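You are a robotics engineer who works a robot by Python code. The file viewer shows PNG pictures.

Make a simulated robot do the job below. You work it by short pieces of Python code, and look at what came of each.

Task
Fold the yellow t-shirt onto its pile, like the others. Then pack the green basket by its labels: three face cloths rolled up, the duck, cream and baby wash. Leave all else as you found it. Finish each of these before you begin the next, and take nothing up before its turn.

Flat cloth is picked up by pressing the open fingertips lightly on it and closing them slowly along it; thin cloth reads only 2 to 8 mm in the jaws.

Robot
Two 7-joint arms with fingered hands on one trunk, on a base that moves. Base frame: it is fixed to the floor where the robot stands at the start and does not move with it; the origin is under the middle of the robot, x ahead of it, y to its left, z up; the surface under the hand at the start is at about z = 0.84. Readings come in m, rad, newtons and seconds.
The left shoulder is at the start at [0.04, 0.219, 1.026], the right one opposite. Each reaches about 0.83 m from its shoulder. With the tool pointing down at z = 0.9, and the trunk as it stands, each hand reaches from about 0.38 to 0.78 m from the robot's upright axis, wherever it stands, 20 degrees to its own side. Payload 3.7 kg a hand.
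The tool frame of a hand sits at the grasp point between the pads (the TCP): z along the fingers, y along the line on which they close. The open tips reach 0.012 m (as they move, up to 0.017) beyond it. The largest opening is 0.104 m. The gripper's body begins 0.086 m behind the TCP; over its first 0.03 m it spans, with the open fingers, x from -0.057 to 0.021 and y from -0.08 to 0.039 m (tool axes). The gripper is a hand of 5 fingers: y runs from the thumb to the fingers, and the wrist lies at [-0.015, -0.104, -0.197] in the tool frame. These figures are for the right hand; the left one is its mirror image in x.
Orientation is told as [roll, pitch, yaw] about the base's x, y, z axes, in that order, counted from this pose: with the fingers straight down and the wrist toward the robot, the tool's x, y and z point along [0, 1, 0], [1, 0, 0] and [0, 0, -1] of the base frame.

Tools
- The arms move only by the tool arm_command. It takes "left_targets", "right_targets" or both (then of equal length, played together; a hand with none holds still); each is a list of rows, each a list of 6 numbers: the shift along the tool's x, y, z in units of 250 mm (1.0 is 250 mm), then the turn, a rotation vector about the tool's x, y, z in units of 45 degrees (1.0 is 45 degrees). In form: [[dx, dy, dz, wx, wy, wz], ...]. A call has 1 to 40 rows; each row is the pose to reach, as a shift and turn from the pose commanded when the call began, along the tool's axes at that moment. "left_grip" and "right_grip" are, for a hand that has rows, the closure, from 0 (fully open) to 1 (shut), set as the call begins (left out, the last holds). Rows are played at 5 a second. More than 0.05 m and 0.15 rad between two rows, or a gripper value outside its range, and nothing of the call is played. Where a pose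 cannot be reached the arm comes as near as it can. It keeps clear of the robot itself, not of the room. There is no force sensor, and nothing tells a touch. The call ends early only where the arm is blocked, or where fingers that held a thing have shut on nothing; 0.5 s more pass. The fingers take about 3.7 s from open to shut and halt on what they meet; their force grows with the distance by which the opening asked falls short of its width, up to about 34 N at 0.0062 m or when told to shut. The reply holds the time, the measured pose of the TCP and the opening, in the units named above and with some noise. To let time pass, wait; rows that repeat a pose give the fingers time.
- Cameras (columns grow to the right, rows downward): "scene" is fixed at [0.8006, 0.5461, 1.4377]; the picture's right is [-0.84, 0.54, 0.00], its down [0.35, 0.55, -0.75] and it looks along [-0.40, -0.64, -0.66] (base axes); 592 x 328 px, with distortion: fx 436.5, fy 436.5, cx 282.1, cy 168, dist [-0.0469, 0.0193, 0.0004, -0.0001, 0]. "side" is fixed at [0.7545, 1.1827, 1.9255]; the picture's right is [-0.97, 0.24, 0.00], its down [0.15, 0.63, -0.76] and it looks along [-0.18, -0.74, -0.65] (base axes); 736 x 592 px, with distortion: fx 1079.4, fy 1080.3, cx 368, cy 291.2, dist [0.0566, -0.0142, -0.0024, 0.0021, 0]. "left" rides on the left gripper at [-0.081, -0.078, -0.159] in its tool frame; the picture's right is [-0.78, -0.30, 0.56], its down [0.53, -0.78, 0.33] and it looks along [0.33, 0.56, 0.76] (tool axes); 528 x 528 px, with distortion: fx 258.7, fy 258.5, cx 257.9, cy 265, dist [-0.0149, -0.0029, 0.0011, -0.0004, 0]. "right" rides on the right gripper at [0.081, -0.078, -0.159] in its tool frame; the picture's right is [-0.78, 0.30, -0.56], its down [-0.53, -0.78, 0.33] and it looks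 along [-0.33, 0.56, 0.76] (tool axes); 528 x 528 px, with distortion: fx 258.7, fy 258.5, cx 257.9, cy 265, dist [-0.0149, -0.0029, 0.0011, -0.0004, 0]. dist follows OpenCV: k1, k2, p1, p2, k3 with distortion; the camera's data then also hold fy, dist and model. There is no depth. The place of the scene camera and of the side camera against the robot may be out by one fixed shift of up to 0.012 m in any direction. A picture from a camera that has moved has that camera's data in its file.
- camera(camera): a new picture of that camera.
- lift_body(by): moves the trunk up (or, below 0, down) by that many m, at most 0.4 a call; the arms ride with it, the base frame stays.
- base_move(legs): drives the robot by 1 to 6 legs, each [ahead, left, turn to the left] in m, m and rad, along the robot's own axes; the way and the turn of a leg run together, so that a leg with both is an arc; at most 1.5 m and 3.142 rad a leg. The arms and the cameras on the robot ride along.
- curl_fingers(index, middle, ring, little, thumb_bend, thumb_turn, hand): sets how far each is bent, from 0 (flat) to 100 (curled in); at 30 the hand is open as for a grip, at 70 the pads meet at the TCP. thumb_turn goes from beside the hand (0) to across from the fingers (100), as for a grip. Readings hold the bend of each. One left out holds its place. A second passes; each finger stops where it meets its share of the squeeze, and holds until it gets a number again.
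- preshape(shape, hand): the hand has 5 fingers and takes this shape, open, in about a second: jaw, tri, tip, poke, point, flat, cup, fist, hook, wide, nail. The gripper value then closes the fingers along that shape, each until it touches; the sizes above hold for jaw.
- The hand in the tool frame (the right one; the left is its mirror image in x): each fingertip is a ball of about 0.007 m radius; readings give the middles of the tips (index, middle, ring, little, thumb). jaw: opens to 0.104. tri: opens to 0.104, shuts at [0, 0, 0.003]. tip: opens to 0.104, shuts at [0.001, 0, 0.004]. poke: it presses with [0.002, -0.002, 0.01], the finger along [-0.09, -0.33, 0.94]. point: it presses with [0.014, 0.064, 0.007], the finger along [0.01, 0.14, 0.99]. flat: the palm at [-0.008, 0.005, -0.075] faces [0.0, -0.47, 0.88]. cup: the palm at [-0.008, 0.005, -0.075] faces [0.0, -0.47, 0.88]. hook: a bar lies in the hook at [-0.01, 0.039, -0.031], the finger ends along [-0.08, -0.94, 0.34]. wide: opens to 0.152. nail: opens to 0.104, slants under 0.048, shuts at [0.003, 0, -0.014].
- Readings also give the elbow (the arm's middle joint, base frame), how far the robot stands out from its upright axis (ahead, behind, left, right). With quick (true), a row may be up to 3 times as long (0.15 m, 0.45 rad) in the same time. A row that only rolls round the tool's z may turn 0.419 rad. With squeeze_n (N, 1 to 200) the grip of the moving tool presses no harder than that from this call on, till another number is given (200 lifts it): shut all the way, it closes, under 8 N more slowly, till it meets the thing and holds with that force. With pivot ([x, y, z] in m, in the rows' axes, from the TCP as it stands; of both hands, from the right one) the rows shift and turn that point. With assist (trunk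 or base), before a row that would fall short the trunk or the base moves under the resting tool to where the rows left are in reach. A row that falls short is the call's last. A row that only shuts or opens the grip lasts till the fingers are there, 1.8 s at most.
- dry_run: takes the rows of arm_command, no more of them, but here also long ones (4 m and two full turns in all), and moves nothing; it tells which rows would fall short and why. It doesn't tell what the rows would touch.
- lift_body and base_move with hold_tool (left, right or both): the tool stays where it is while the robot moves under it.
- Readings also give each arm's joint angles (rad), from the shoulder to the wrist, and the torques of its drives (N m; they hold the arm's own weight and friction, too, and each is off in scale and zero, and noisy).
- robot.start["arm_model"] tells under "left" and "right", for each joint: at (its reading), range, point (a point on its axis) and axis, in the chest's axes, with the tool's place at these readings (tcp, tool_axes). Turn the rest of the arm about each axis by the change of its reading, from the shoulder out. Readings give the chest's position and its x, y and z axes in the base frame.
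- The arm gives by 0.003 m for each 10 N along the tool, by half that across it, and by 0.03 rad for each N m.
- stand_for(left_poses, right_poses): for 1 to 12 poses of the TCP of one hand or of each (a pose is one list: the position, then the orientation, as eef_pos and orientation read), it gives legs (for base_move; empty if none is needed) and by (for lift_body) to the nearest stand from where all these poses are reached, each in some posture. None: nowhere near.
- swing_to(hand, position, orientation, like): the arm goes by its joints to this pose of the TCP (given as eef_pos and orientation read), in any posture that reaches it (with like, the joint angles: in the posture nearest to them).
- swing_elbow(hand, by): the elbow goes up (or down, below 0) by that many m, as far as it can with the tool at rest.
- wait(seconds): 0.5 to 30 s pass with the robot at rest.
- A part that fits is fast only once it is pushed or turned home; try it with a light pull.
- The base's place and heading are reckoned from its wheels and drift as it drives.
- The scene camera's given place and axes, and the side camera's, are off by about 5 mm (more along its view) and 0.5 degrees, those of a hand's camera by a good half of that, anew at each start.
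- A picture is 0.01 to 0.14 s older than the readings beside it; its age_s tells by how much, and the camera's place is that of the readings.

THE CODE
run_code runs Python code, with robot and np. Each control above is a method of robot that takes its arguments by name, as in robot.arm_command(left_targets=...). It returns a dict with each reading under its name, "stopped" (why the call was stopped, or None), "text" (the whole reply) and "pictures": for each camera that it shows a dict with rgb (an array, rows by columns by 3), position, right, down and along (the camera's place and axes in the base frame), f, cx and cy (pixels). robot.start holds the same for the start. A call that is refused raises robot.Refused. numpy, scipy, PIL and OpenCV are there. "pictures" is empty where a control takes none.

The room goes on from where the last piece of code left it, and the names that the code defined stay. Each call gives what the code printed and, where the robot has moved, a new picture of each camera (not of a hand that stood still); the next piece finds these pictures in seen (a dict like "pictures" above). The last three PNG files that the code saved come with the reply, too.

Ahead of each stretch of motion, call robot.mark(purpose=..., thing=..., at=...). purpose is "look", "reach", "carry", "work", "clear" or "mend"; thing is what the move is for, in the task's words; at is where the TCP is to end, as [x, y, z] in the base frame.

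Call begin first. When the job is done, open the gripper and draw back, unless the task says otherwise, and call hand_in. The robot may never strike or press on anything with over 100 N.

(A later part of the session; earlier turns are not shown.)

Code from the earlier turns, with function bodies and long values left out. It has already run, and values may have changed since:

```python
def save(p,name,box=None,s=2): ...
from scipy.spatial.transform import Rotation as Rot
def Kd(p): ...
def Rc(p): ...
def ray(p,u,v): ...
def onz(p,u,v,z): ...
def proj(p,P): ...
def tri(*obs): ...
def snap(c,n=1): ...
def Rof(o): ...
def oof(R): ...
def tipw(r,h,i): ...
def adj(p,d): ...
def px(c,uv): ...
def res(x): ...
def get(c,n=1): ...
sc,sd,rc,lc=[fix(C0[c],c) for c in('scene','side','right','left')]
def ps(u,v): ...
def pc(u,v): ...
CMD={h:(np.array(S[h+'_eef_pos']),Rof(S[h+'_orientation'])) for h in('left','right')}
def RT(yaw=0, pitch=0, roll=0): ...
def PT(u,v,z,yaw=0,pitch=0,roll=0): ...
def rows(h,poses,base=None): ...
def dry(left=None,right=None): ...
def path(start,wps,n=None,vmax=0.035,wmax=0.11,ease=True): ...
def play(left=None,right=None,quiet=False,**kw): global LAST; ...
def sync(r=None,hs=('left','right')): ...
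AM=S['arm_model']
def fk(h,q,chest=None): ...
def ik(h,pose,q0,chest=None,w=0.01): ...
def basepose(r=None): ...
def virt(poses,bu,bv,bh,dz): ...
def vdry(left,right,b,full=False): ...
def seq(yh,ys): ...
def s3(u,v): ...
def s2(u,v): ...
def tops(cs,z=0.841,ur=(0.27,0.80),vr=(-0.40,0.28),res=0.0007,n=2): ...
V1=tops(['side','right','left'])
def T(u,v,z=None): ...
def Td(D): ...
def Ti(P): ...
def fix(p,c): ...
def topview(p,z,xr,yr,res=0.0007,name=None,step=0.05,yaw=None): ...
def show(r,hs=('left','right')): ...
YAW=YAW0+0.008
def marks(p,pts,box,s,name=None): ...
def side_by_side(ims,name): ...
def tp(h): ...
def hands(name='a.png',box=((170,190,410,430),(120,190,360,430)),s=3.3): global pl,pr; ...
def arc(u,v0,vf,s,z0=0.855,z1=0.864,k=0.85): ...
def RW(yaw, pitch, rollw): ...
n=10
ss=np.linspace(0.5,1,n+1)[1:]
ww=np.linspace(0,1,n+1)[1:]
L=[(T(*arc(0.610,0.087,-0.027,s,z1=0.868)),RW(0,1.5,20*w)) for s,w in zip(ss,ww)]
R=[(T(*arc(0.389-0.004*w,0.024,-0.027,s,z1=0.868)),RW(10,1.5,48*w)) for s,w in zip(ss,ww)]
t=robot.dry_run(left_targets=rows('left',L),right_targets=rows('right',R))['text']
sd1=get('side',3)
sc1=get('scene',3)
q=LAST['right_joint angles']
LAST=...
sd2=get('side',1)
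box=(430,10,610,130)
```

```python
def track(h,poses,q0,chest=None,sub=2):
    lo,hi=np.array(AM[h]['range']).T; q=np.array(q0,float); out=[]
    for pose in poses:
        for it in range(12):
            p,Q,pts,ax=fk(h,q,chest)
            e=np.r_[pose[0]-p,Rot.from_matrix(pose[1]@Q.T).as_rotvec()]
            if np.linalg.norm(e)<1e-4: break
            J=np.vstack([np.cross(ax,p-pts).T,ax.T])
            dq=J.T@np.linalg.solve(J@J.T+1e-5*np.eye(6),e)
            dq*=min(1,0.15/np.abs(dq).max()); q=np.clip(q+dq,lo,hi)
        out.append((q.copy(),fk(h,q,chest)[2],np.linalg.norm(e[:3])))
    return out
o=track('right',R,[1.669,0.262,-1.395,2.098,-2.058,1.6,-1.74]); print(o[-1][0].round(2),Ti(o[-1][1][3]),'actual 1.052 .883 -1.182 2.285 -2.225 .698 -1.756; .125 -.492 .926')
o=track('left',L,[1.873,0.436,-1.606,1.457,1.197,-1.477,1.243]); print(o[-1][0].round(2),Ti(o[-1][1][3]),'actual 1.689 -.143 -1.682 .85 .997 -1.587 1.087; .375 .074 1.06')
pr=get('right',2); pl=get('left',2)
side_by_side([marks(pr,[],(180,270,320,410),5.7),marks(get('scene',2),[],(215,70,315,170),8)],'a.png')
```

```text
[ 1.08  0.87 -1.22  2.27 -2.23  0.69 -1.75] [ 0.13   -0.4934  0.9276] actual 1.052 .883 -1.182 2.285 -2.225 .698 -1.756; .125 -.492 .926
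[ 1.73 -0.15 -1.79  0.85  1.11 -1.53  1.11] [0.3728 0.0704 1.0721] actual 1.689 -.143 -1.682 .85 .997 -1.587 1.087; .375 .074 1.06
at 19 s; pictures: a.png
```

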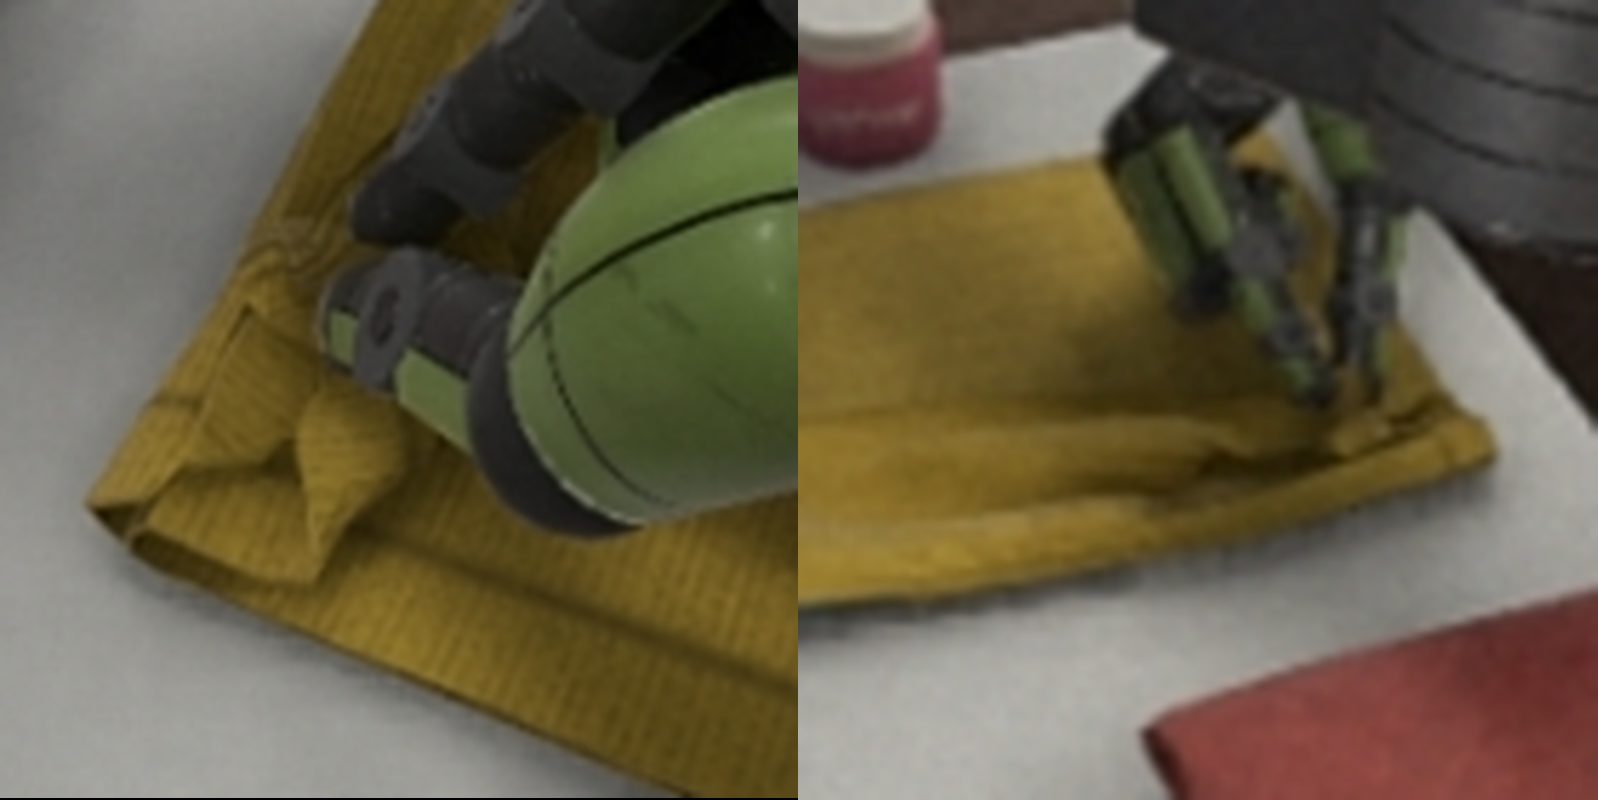

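```python
def elb(h,poses,chest=None,q0=None):
    o=track(h,poses,q0 if q0 is not None else LAST[h+'_joint angles'],chest)
    E=Ti(np.array([x[1][3] for x in o])); W=Ti(np.array([x[1][5] for x in o])); i=E[:,2].argmin()
    print(h,'elbow lowest',E[i],'last',E[-1],'v range',E[:,1].min(),E[:,1].max(),'wrist last',W[-1],'maxerr %.4f'%max(x[2] for x in o),'q',o[-1][0].round(2))
    return o
def check(left=None,right=None):
    kw={}
    if left: elb('left',left); kw['left_targets']=rows('left',left[:: max(1,int(np.ceil(len(left)/39)))][:39]+[left[-1]])
    if right: elb('right',right); kw['right_targets']=rows('right',right[:: max(1,int(np.ceil(len(right)/39)))][:39]+[right[-1]])
    t=robot.dry_run(**kw)['text']; t='\n'.join(l for l in t.split('\n') if 'fingertips' not in l); print(t); return t.startswith('every')
robot.mark(purpose='mend',thing='yellow t-shirt, left fold line',at=list(T(0.61,-0.095,0.868)))
L=path(CMD['left'],[(T(0.61,-0.08,0.925),RW(0,1.5,20)),(T(0.61,-0.008,0.955),RW(0,1.5,20))],n=8)
R=path(CMD['right'],[(T(0.385,-0.05,0.89),RW(10,1.5,44)),(T(0.385,-0.012,0.90),RW(10,1.5,40))],n=8)
if check(L,R):
    r=play(L,R); hands(box=((100,130,460,490),(70,130,430,490)),s=2.2); V=tops(['side'])
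```

```text
left elbow lowest [0.3797 0.0849 1.0677] last [0.3937 0.211  1.11  ] v range 0.0849 0.211 wrist last [ 0.5005 -0.0604  1.1428] maxerr 0.0000 q [ 1.85  0.31 -1.62  1.34  1.07 -1.71  1.05]
right elbow lowest [ 0.1445 -0.4983  0.9735] last [ 0.2155 -0.4473  0.9947] v range -0.4983 -0.4473 wrist last [ 0.2797 -0.1629  1.0272] maxerr 0.0000 q [ 1.45  0.62 -1.44  2.26 -2.32  0.92 -1.43]
every row is in reach
left T [ 0.6084 -0.0081  0.956 ] err [-0.0016 -0.0001  0.001 ] ang [ 0.2 -0.1  0.1] w 0.0 elbow [0.3943 0.212  1.109 ] 
   q [1.843, 0.302, -1.6, 1.349, 1.059, -1.728, 1.054] tau [10.83, 0.03, 6.86, -1.42, -1.04, 0.04, -0.28] 
   idx [-0.0005, 0.0071, 0.0043] [ 0.6156 -0.0071  0.952 ] th [-0.0003, -0.007, 0.0018] [ 0.6014 -0.0077  0.954 ] [67.0, 100.0, 100.0, 100.0, 70.0, 100.0]
right T [ 0.3839 -0.0117  0.9013] err [-0.0011  0.0003  0.0013] ang [0.1 0.  0.1] w 0.0 elbow [ 0.2137 -0.4467  0.995 ] 
   q [1.442, 0.625, -1.424, 2.278, -2.313, 0.923, -1.436] tau [11.31, 0.11, 5.75, 0.09, -0.69, -0.47, 0.1] 
   idx [0.002, 0.0013, 0.0042] [ 0.3849 -0.0073  0.8995] th [0.0002, -0.0114, 0.0026] [ 0.3727 -0.0112  0.898 ] [70.0, 100.0, 100.0, 100.0, 67.0, 100.0]
at 22 s; pictures: scene, right, left, side, a.png, top_side.png
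```

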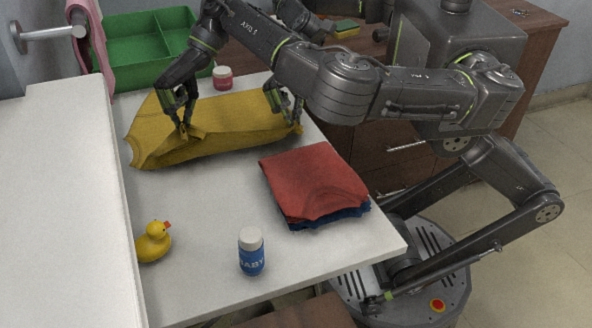

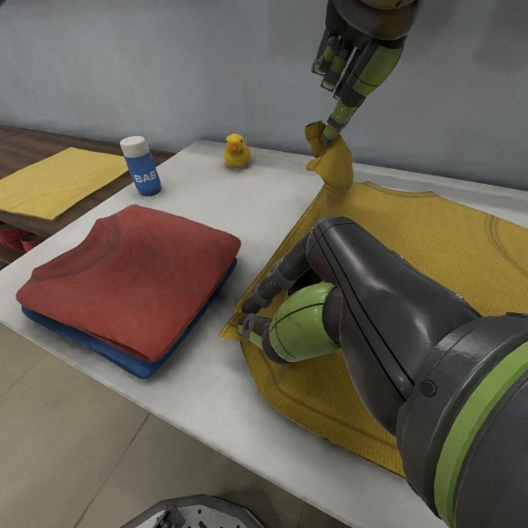

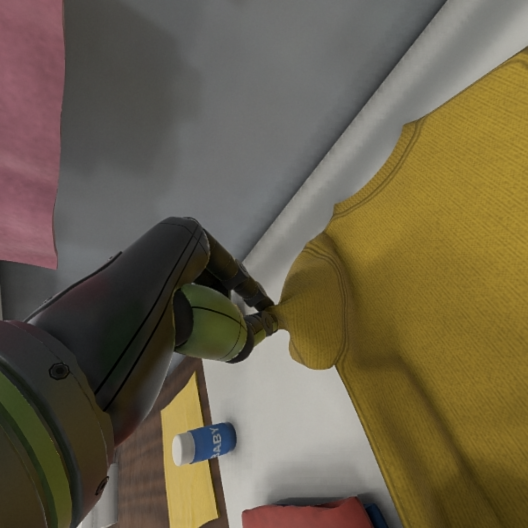

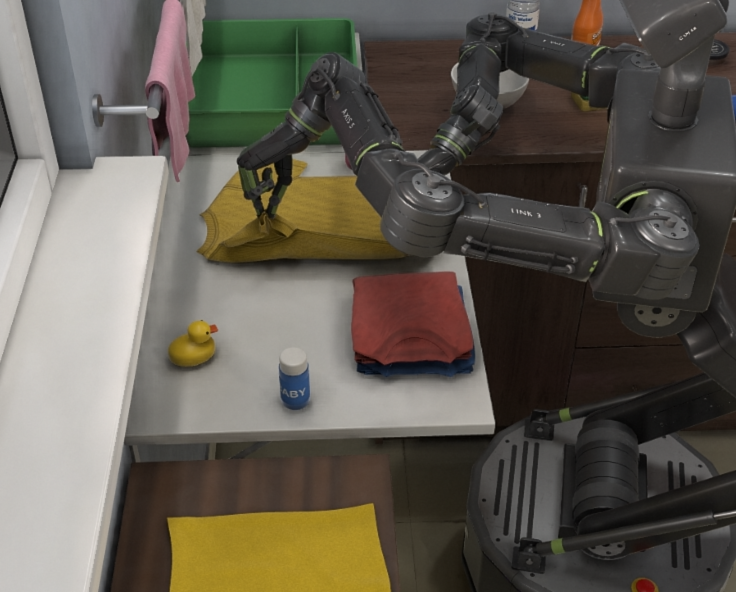

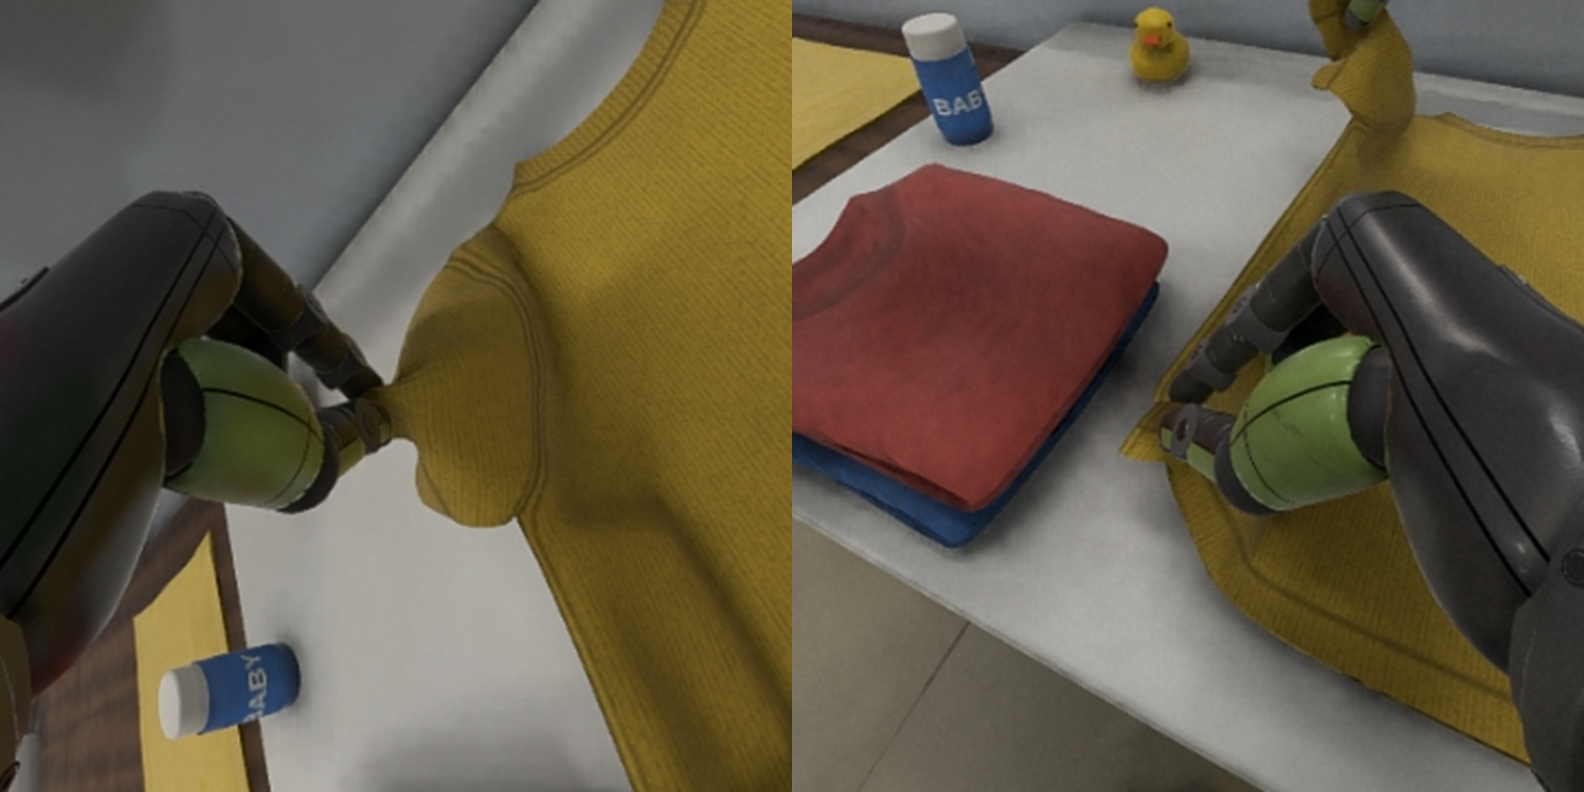

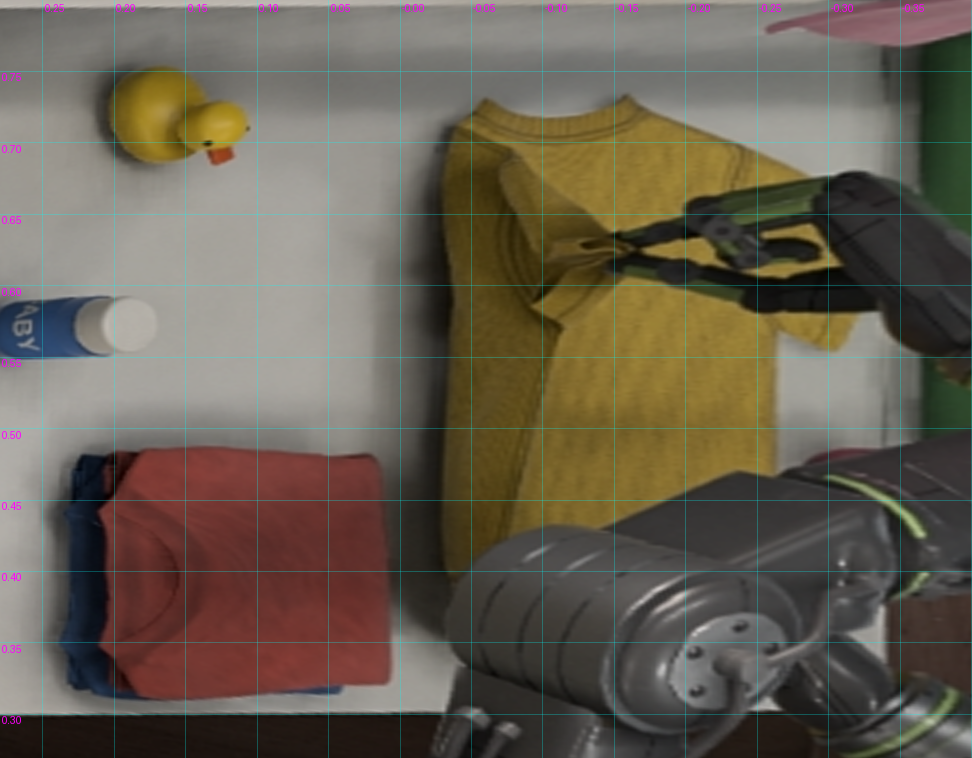

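```python
robot.mark(purpose='work',thing='yellow t-shirt, fold left side in',at=list(T(0.61,-0.10,0.874)))
L=path(CMD['left'],[(T(0.61,-0.06,0.93),RW(0,1.5,22)),(T(0.61,-0.102,0.874),RW(0,1.5,28))],n=8)
R=path(CMD['right'],[(T(0.383,-0.035,0.895),RW(10,1.5,44)),(T(0.381,-0.052,0.881),RW(10,1.5,50))],n=8)
if check(L,R):
    r=play(L,R); hands(box=((100,130,460,490),(70,130,430,490)),s=2.2); V=tops(['side'])
    save(get('scene',2),'b.png',box=(110,60,330,190),s=6)
```

```text
left elbow lowest [0.3814 0.0881 1.0641] last [0.3814 0.0881 1.0641] v range 0.0881 0.197 wrist last [ 0.5005 -0.18    1.0527] maxerr 0.0000 q [ 1.7  -0.09 -1.72  0.93  0.98 -1.67  1.03]
right elbow lowest [ 0.154  -0.489   0.9612] last [ 0.154  -0.489   0.9612] v range -0.489 -0.4542 wrist last [ 0.2757 -0.2227  0.98  ] maxerr 0.0000 q [ 1.27  0.84 -1.42  2.29 -2.38  0.63 -1.48]
every row is in reach
left T [ 0.6077 -0.1028  0.8746] err [-0.0023 -0.0008  0.0006] ang [ 0.2 -0.1 -0.1] w 0.0 elbow [0.3817 0.0905 1.0588] 
   q [1.684, -0.084, -1.679, 0.942, 0.934, -1.696, 1.023] tau [11.74, 1.5, 5.25, -0.75, -1.08, 0.02, -0.23] 
   idx [-0.0005, 0.0071, 0.0043] [ 0.6149 -0.1013  0.8707] th [-0.0003, -0.007, 0.0018] [ 0.6007 -0.1022  0.8727] [67.0, 100.0, 100.0, 100.0, 70.0, 100.0]
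right T [ 0.3798 -0.0532  0.8826] err [-0.0012 -0.0012  0.0016] ang [ 0.2 -0.1  0.2] w 0.0 elbow [ 0.1517 -0.4892  0.962 ] 
   q [1.269, 0.846, -1.408, 2.3, -2.363, 0.627, -1.492] tau [10.88, 0.9, 5.43, 1.17, -0.31, -0.72, 0.01] 
   idx [0.002, 0.0013, 0.0042] [ 0.3808 -0.0486  0.8816] th [0.0002, -0.0114, 0.0026] [ 0.3686 -0.0522  0.8794] [70.0, 100.0, 100.0, 100.0, 67.0, 100.0]
at 24 s; pictures: scene, right, left, side, a.png, top_side.png, b.png
```

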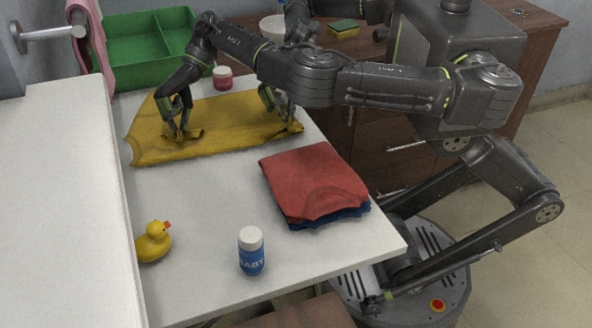

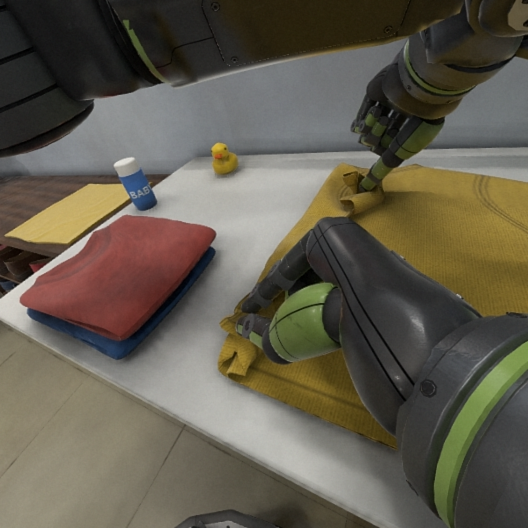

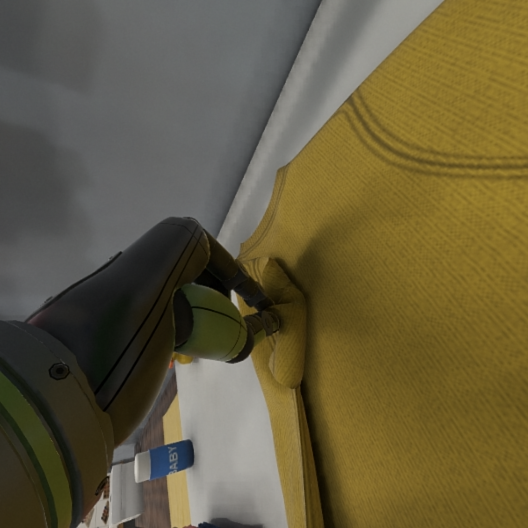

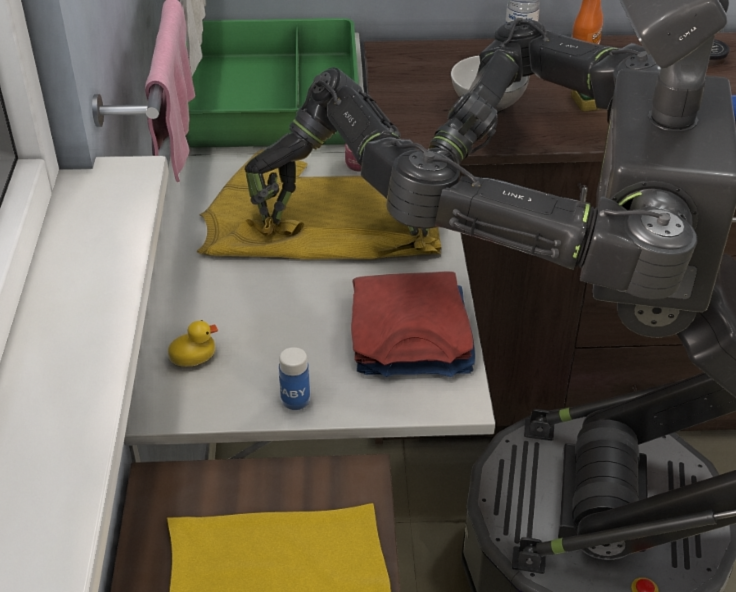

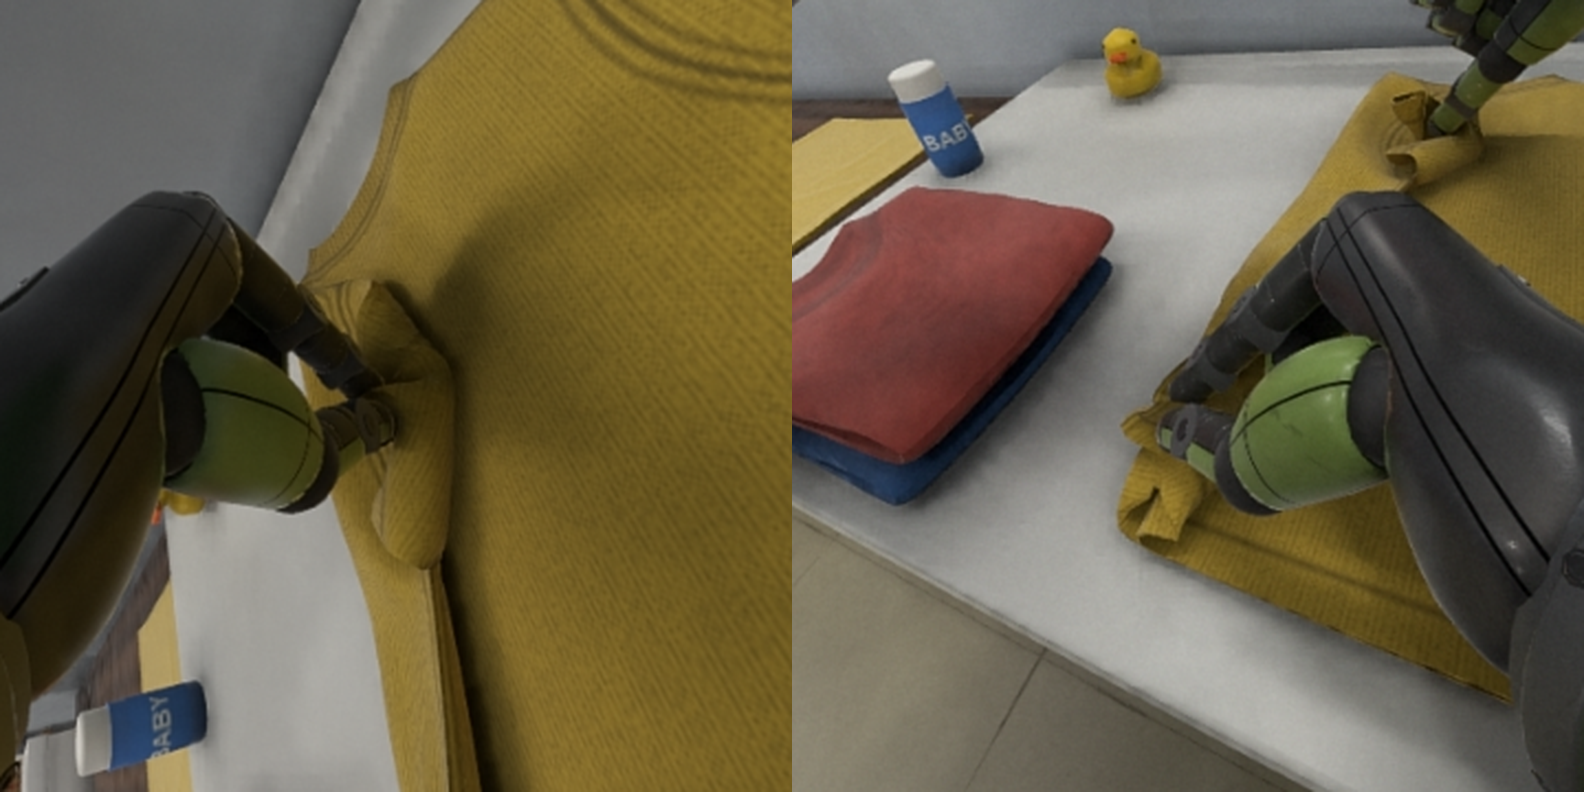

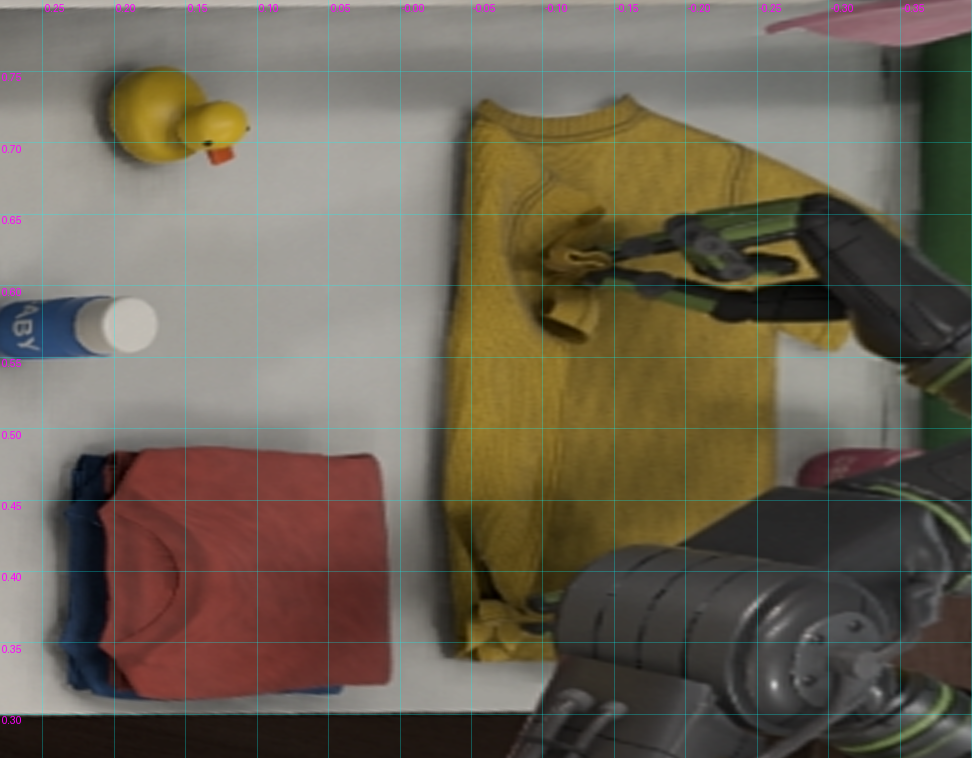

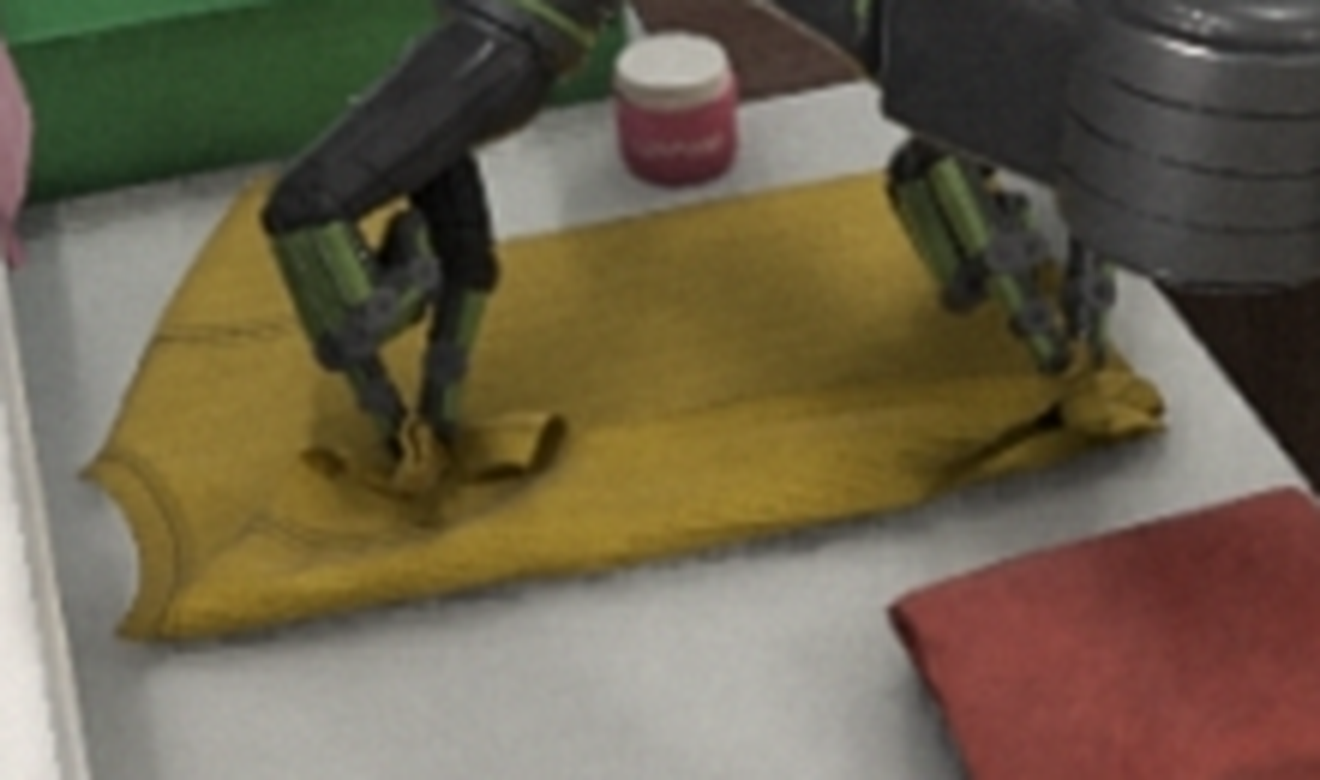

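```python
robot.mark(purpose='clear',thing='yellow t-shirt, left flap',at=list(T(0.61,-0.11,0.88)))
L=path(CMD['left'],[(T(0.61,-0.108,0.878),RW(0,1.5,26))],n=7)
R=path(CMD['right'],[(T(0.381,-0.056,0.884),RW(10,1.5,46))],n=7)
r=play(L,R,left_grip=0.6,right_grip=0.6,quiet=True)
hands(box=((100,130,460,490),(70,130,430,490)),s=2.2)
save(get('scene',2),'b.png',box=(110,60,330,190),s=6)
```

```text
at 26 s; pictures: scene, right, left, side, a.png, b.png
```

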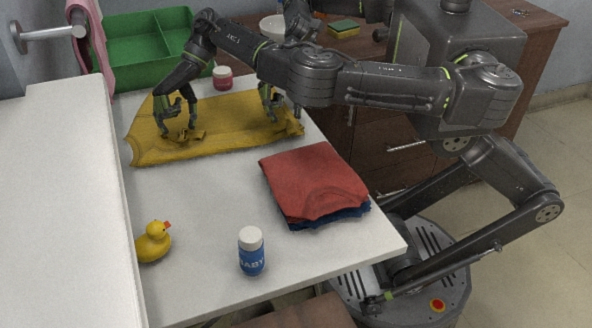

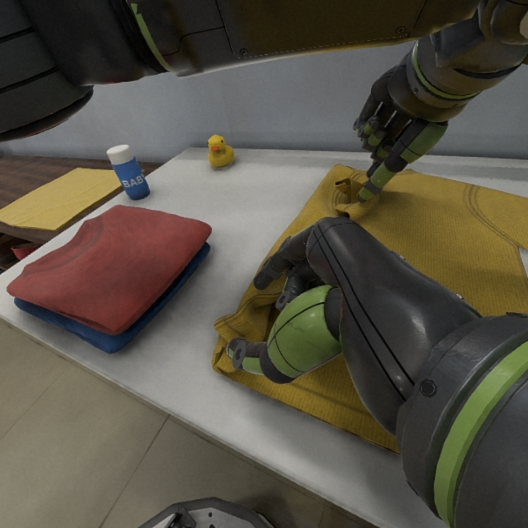

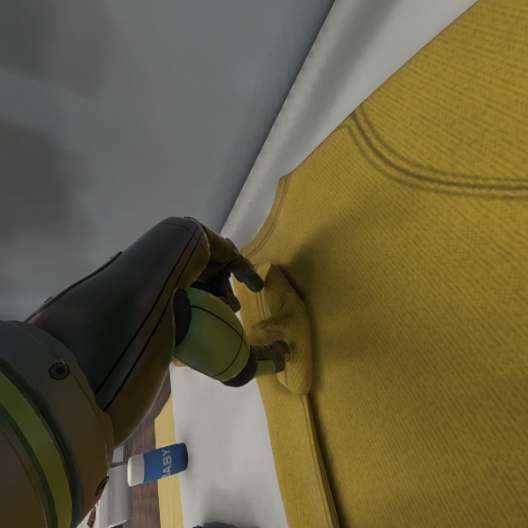

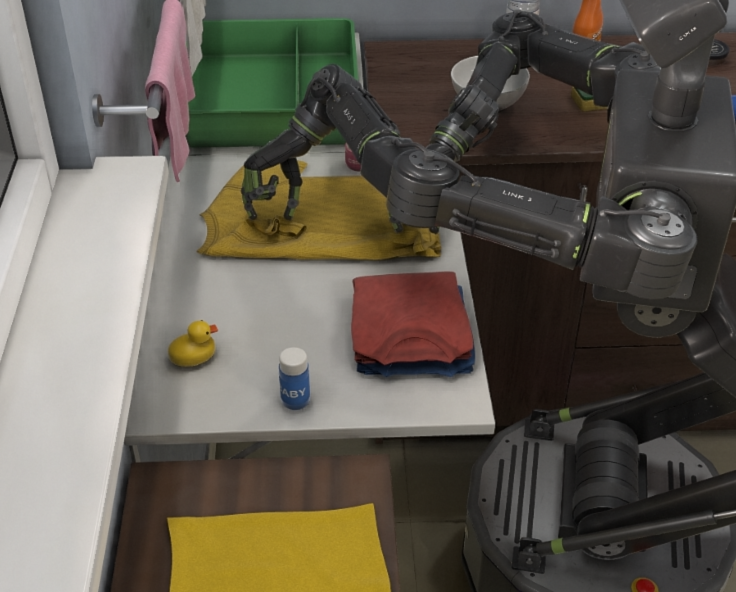

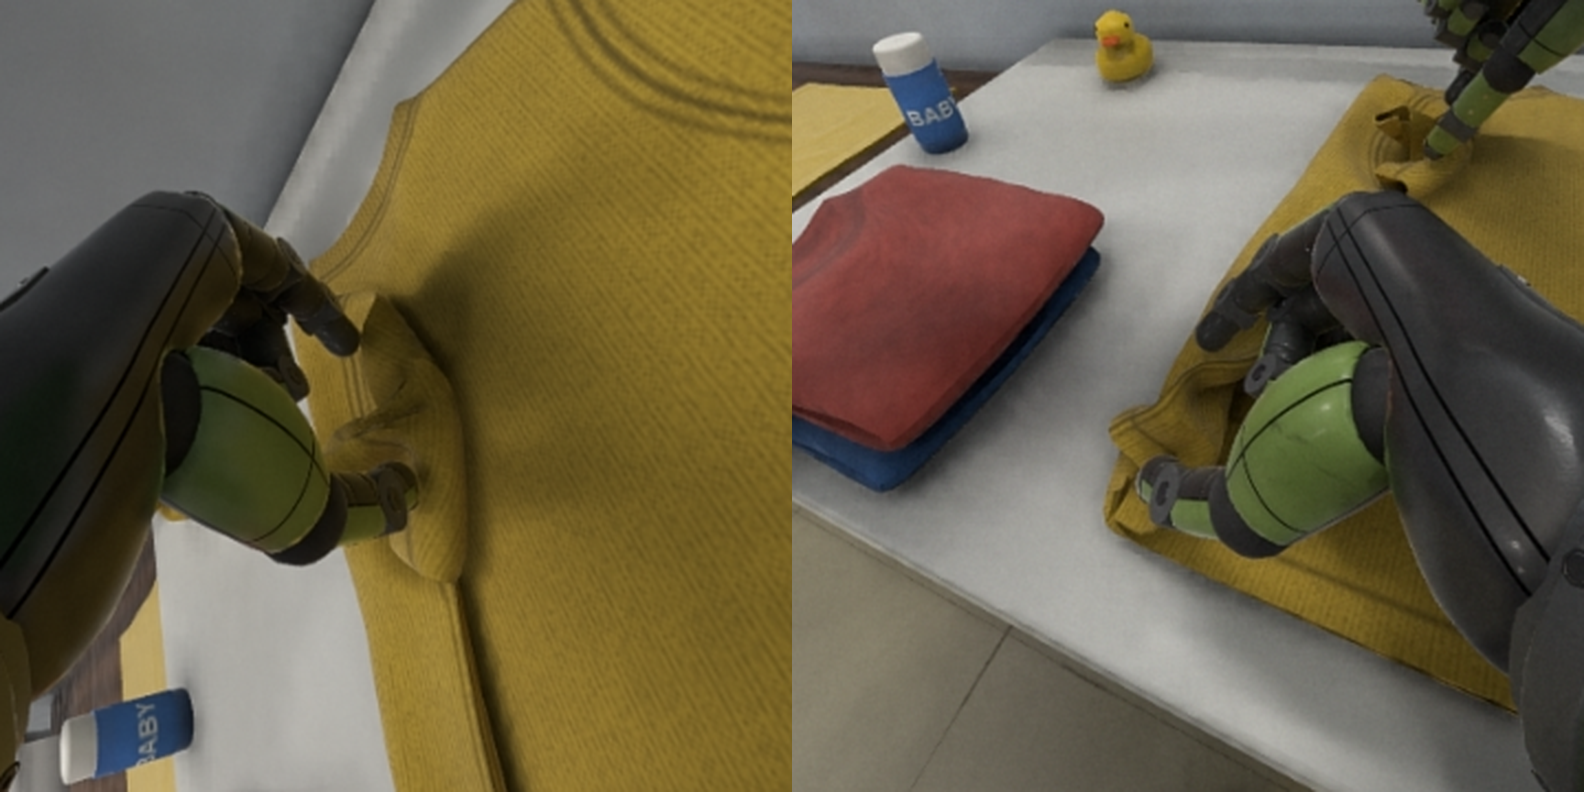

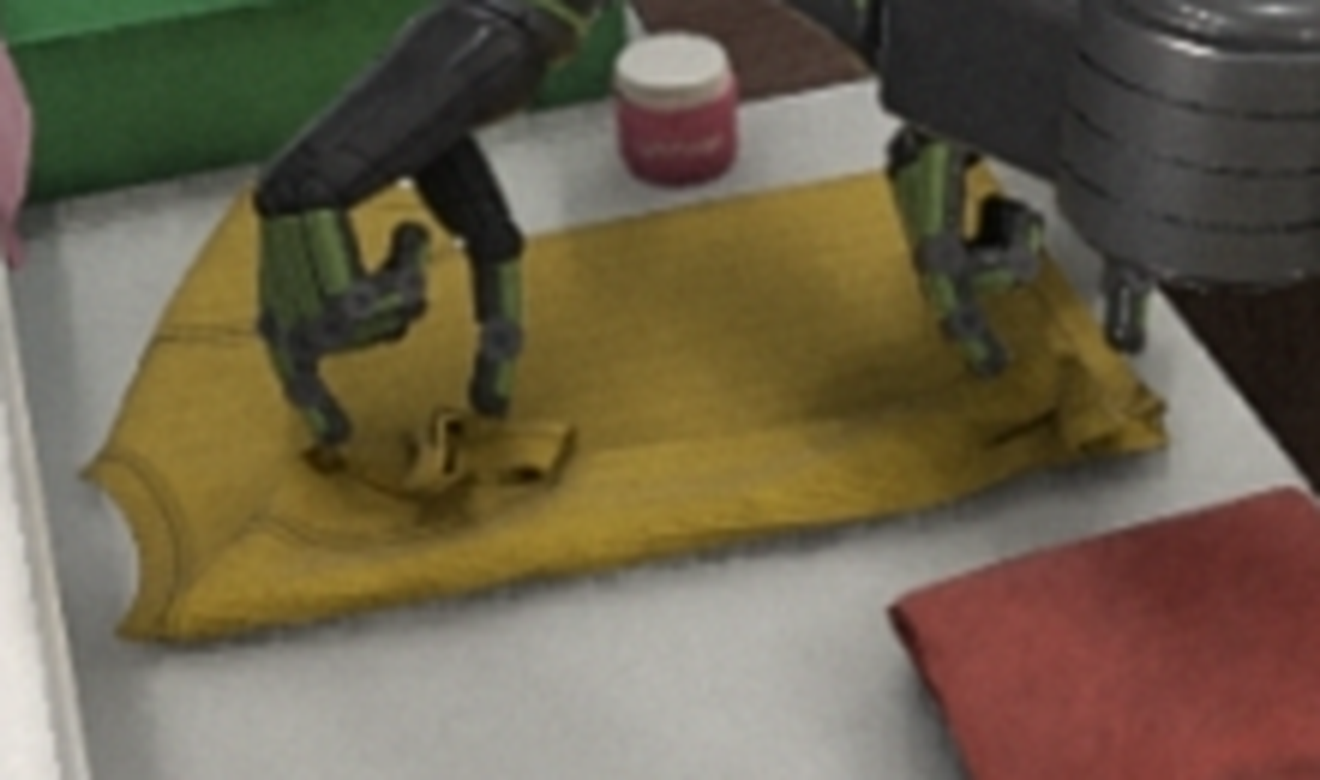

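```python
robot.mark(purpose='work',thing='yellow t-shirt, smooth the left flap',at=list(T(0.61,-0.05,0.875)))
L=path(CMD['left'],[(T(0.61,-0.085,0.898),RW(0,1.5,15)),(T(0.61,-0.048,0.885),RW(0,1.5,0))],n=7)
R=path(CMD['right'],[(T(0.378,-0.04,0.897),RW(5,1.5,25)),(T(0.372,-0.012,0.885),RW(0,1.5,5))],n=7)
if check(L,R):
    r=play(L,R,left_grip=0.66,right_grip=0.72)
    hands(box=((170,190,410,430),(120,190,360,430)))
    save(get('scene',2),'b.png',box=(110,60,330,190),s=6); V=tops(['side'],z=0.85)
```

```text
left elbow lowest [0.4023 0.2414 1.0447] last [0.4023 0.2414 1.0447] v range 0.1073 0.2414 wrist last [ 0.5005 -0.033   1.0794] maxerr 0.0000 q [ 1.62  0.41 -1.48  1.48  0.97 -1.49  1.28]
right elbow lowest [ 0.1763 -0.4807  0.9906] last [ 0.2809 -0.3364  1.0912] v range -0.4807 -0.3364 wrist last [ 0.2624 -0.0439  1.0774] maxerr 0.0000 q [ 1.78  0.2  -1.56  2.13 -2.04  1.54 -1.38]
every row is in reach
left T [ 0.6087 -0.048   0.8861] err [-0.0013  0.      0.0011] ang [-0.2  0.1 -0.2] w 0.0363 elbow [0.4025 0.2431 1.0409] 
   q [1.614, 0.405, -1.452, 1.487, 0.953, -1.515, 1.279] tau [11.04, -0.12, 7.5, -0.14, -0.78, 0.13, -0.31] 
   idx [-0.0006, 0.0242, 0.004] [ 0.633  -0.0486  0.8827] th [0.0001, -0.0263, 0.0031] [ 0.5825 -0.0478  0.8823] [56.0, 93.0, 95.0, 96.0, 56.0, 100.0]
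right T [ 0.3712 -0.0116  0.8859] err [-0.0008  0.0004  0.0009] ang [-0.  -0.2 -0. ] w 0.0311 elbow [ 0.2788 -0.3355  1.0961] 
   q [1.796, 0.209, -1.562, 2.147, -2.037, 1.531, -1.365] tau [11.59, 1.7, 5.51, -1.45, -0.84, 0.07, 0.04] 
   idx [0.0002, 0.0224, 0.004] [ 0.3937 -0.0111  0.8826] th [0.0003, -0.0221, 0.003] [ 0.3492 -0.011   0.8823] [58.0, 93.0, 95.0, 96.0, 58.0, 100.0]
at 28 s; pictures: scene, right, left, side, a.png, b.png, top_side.png
```

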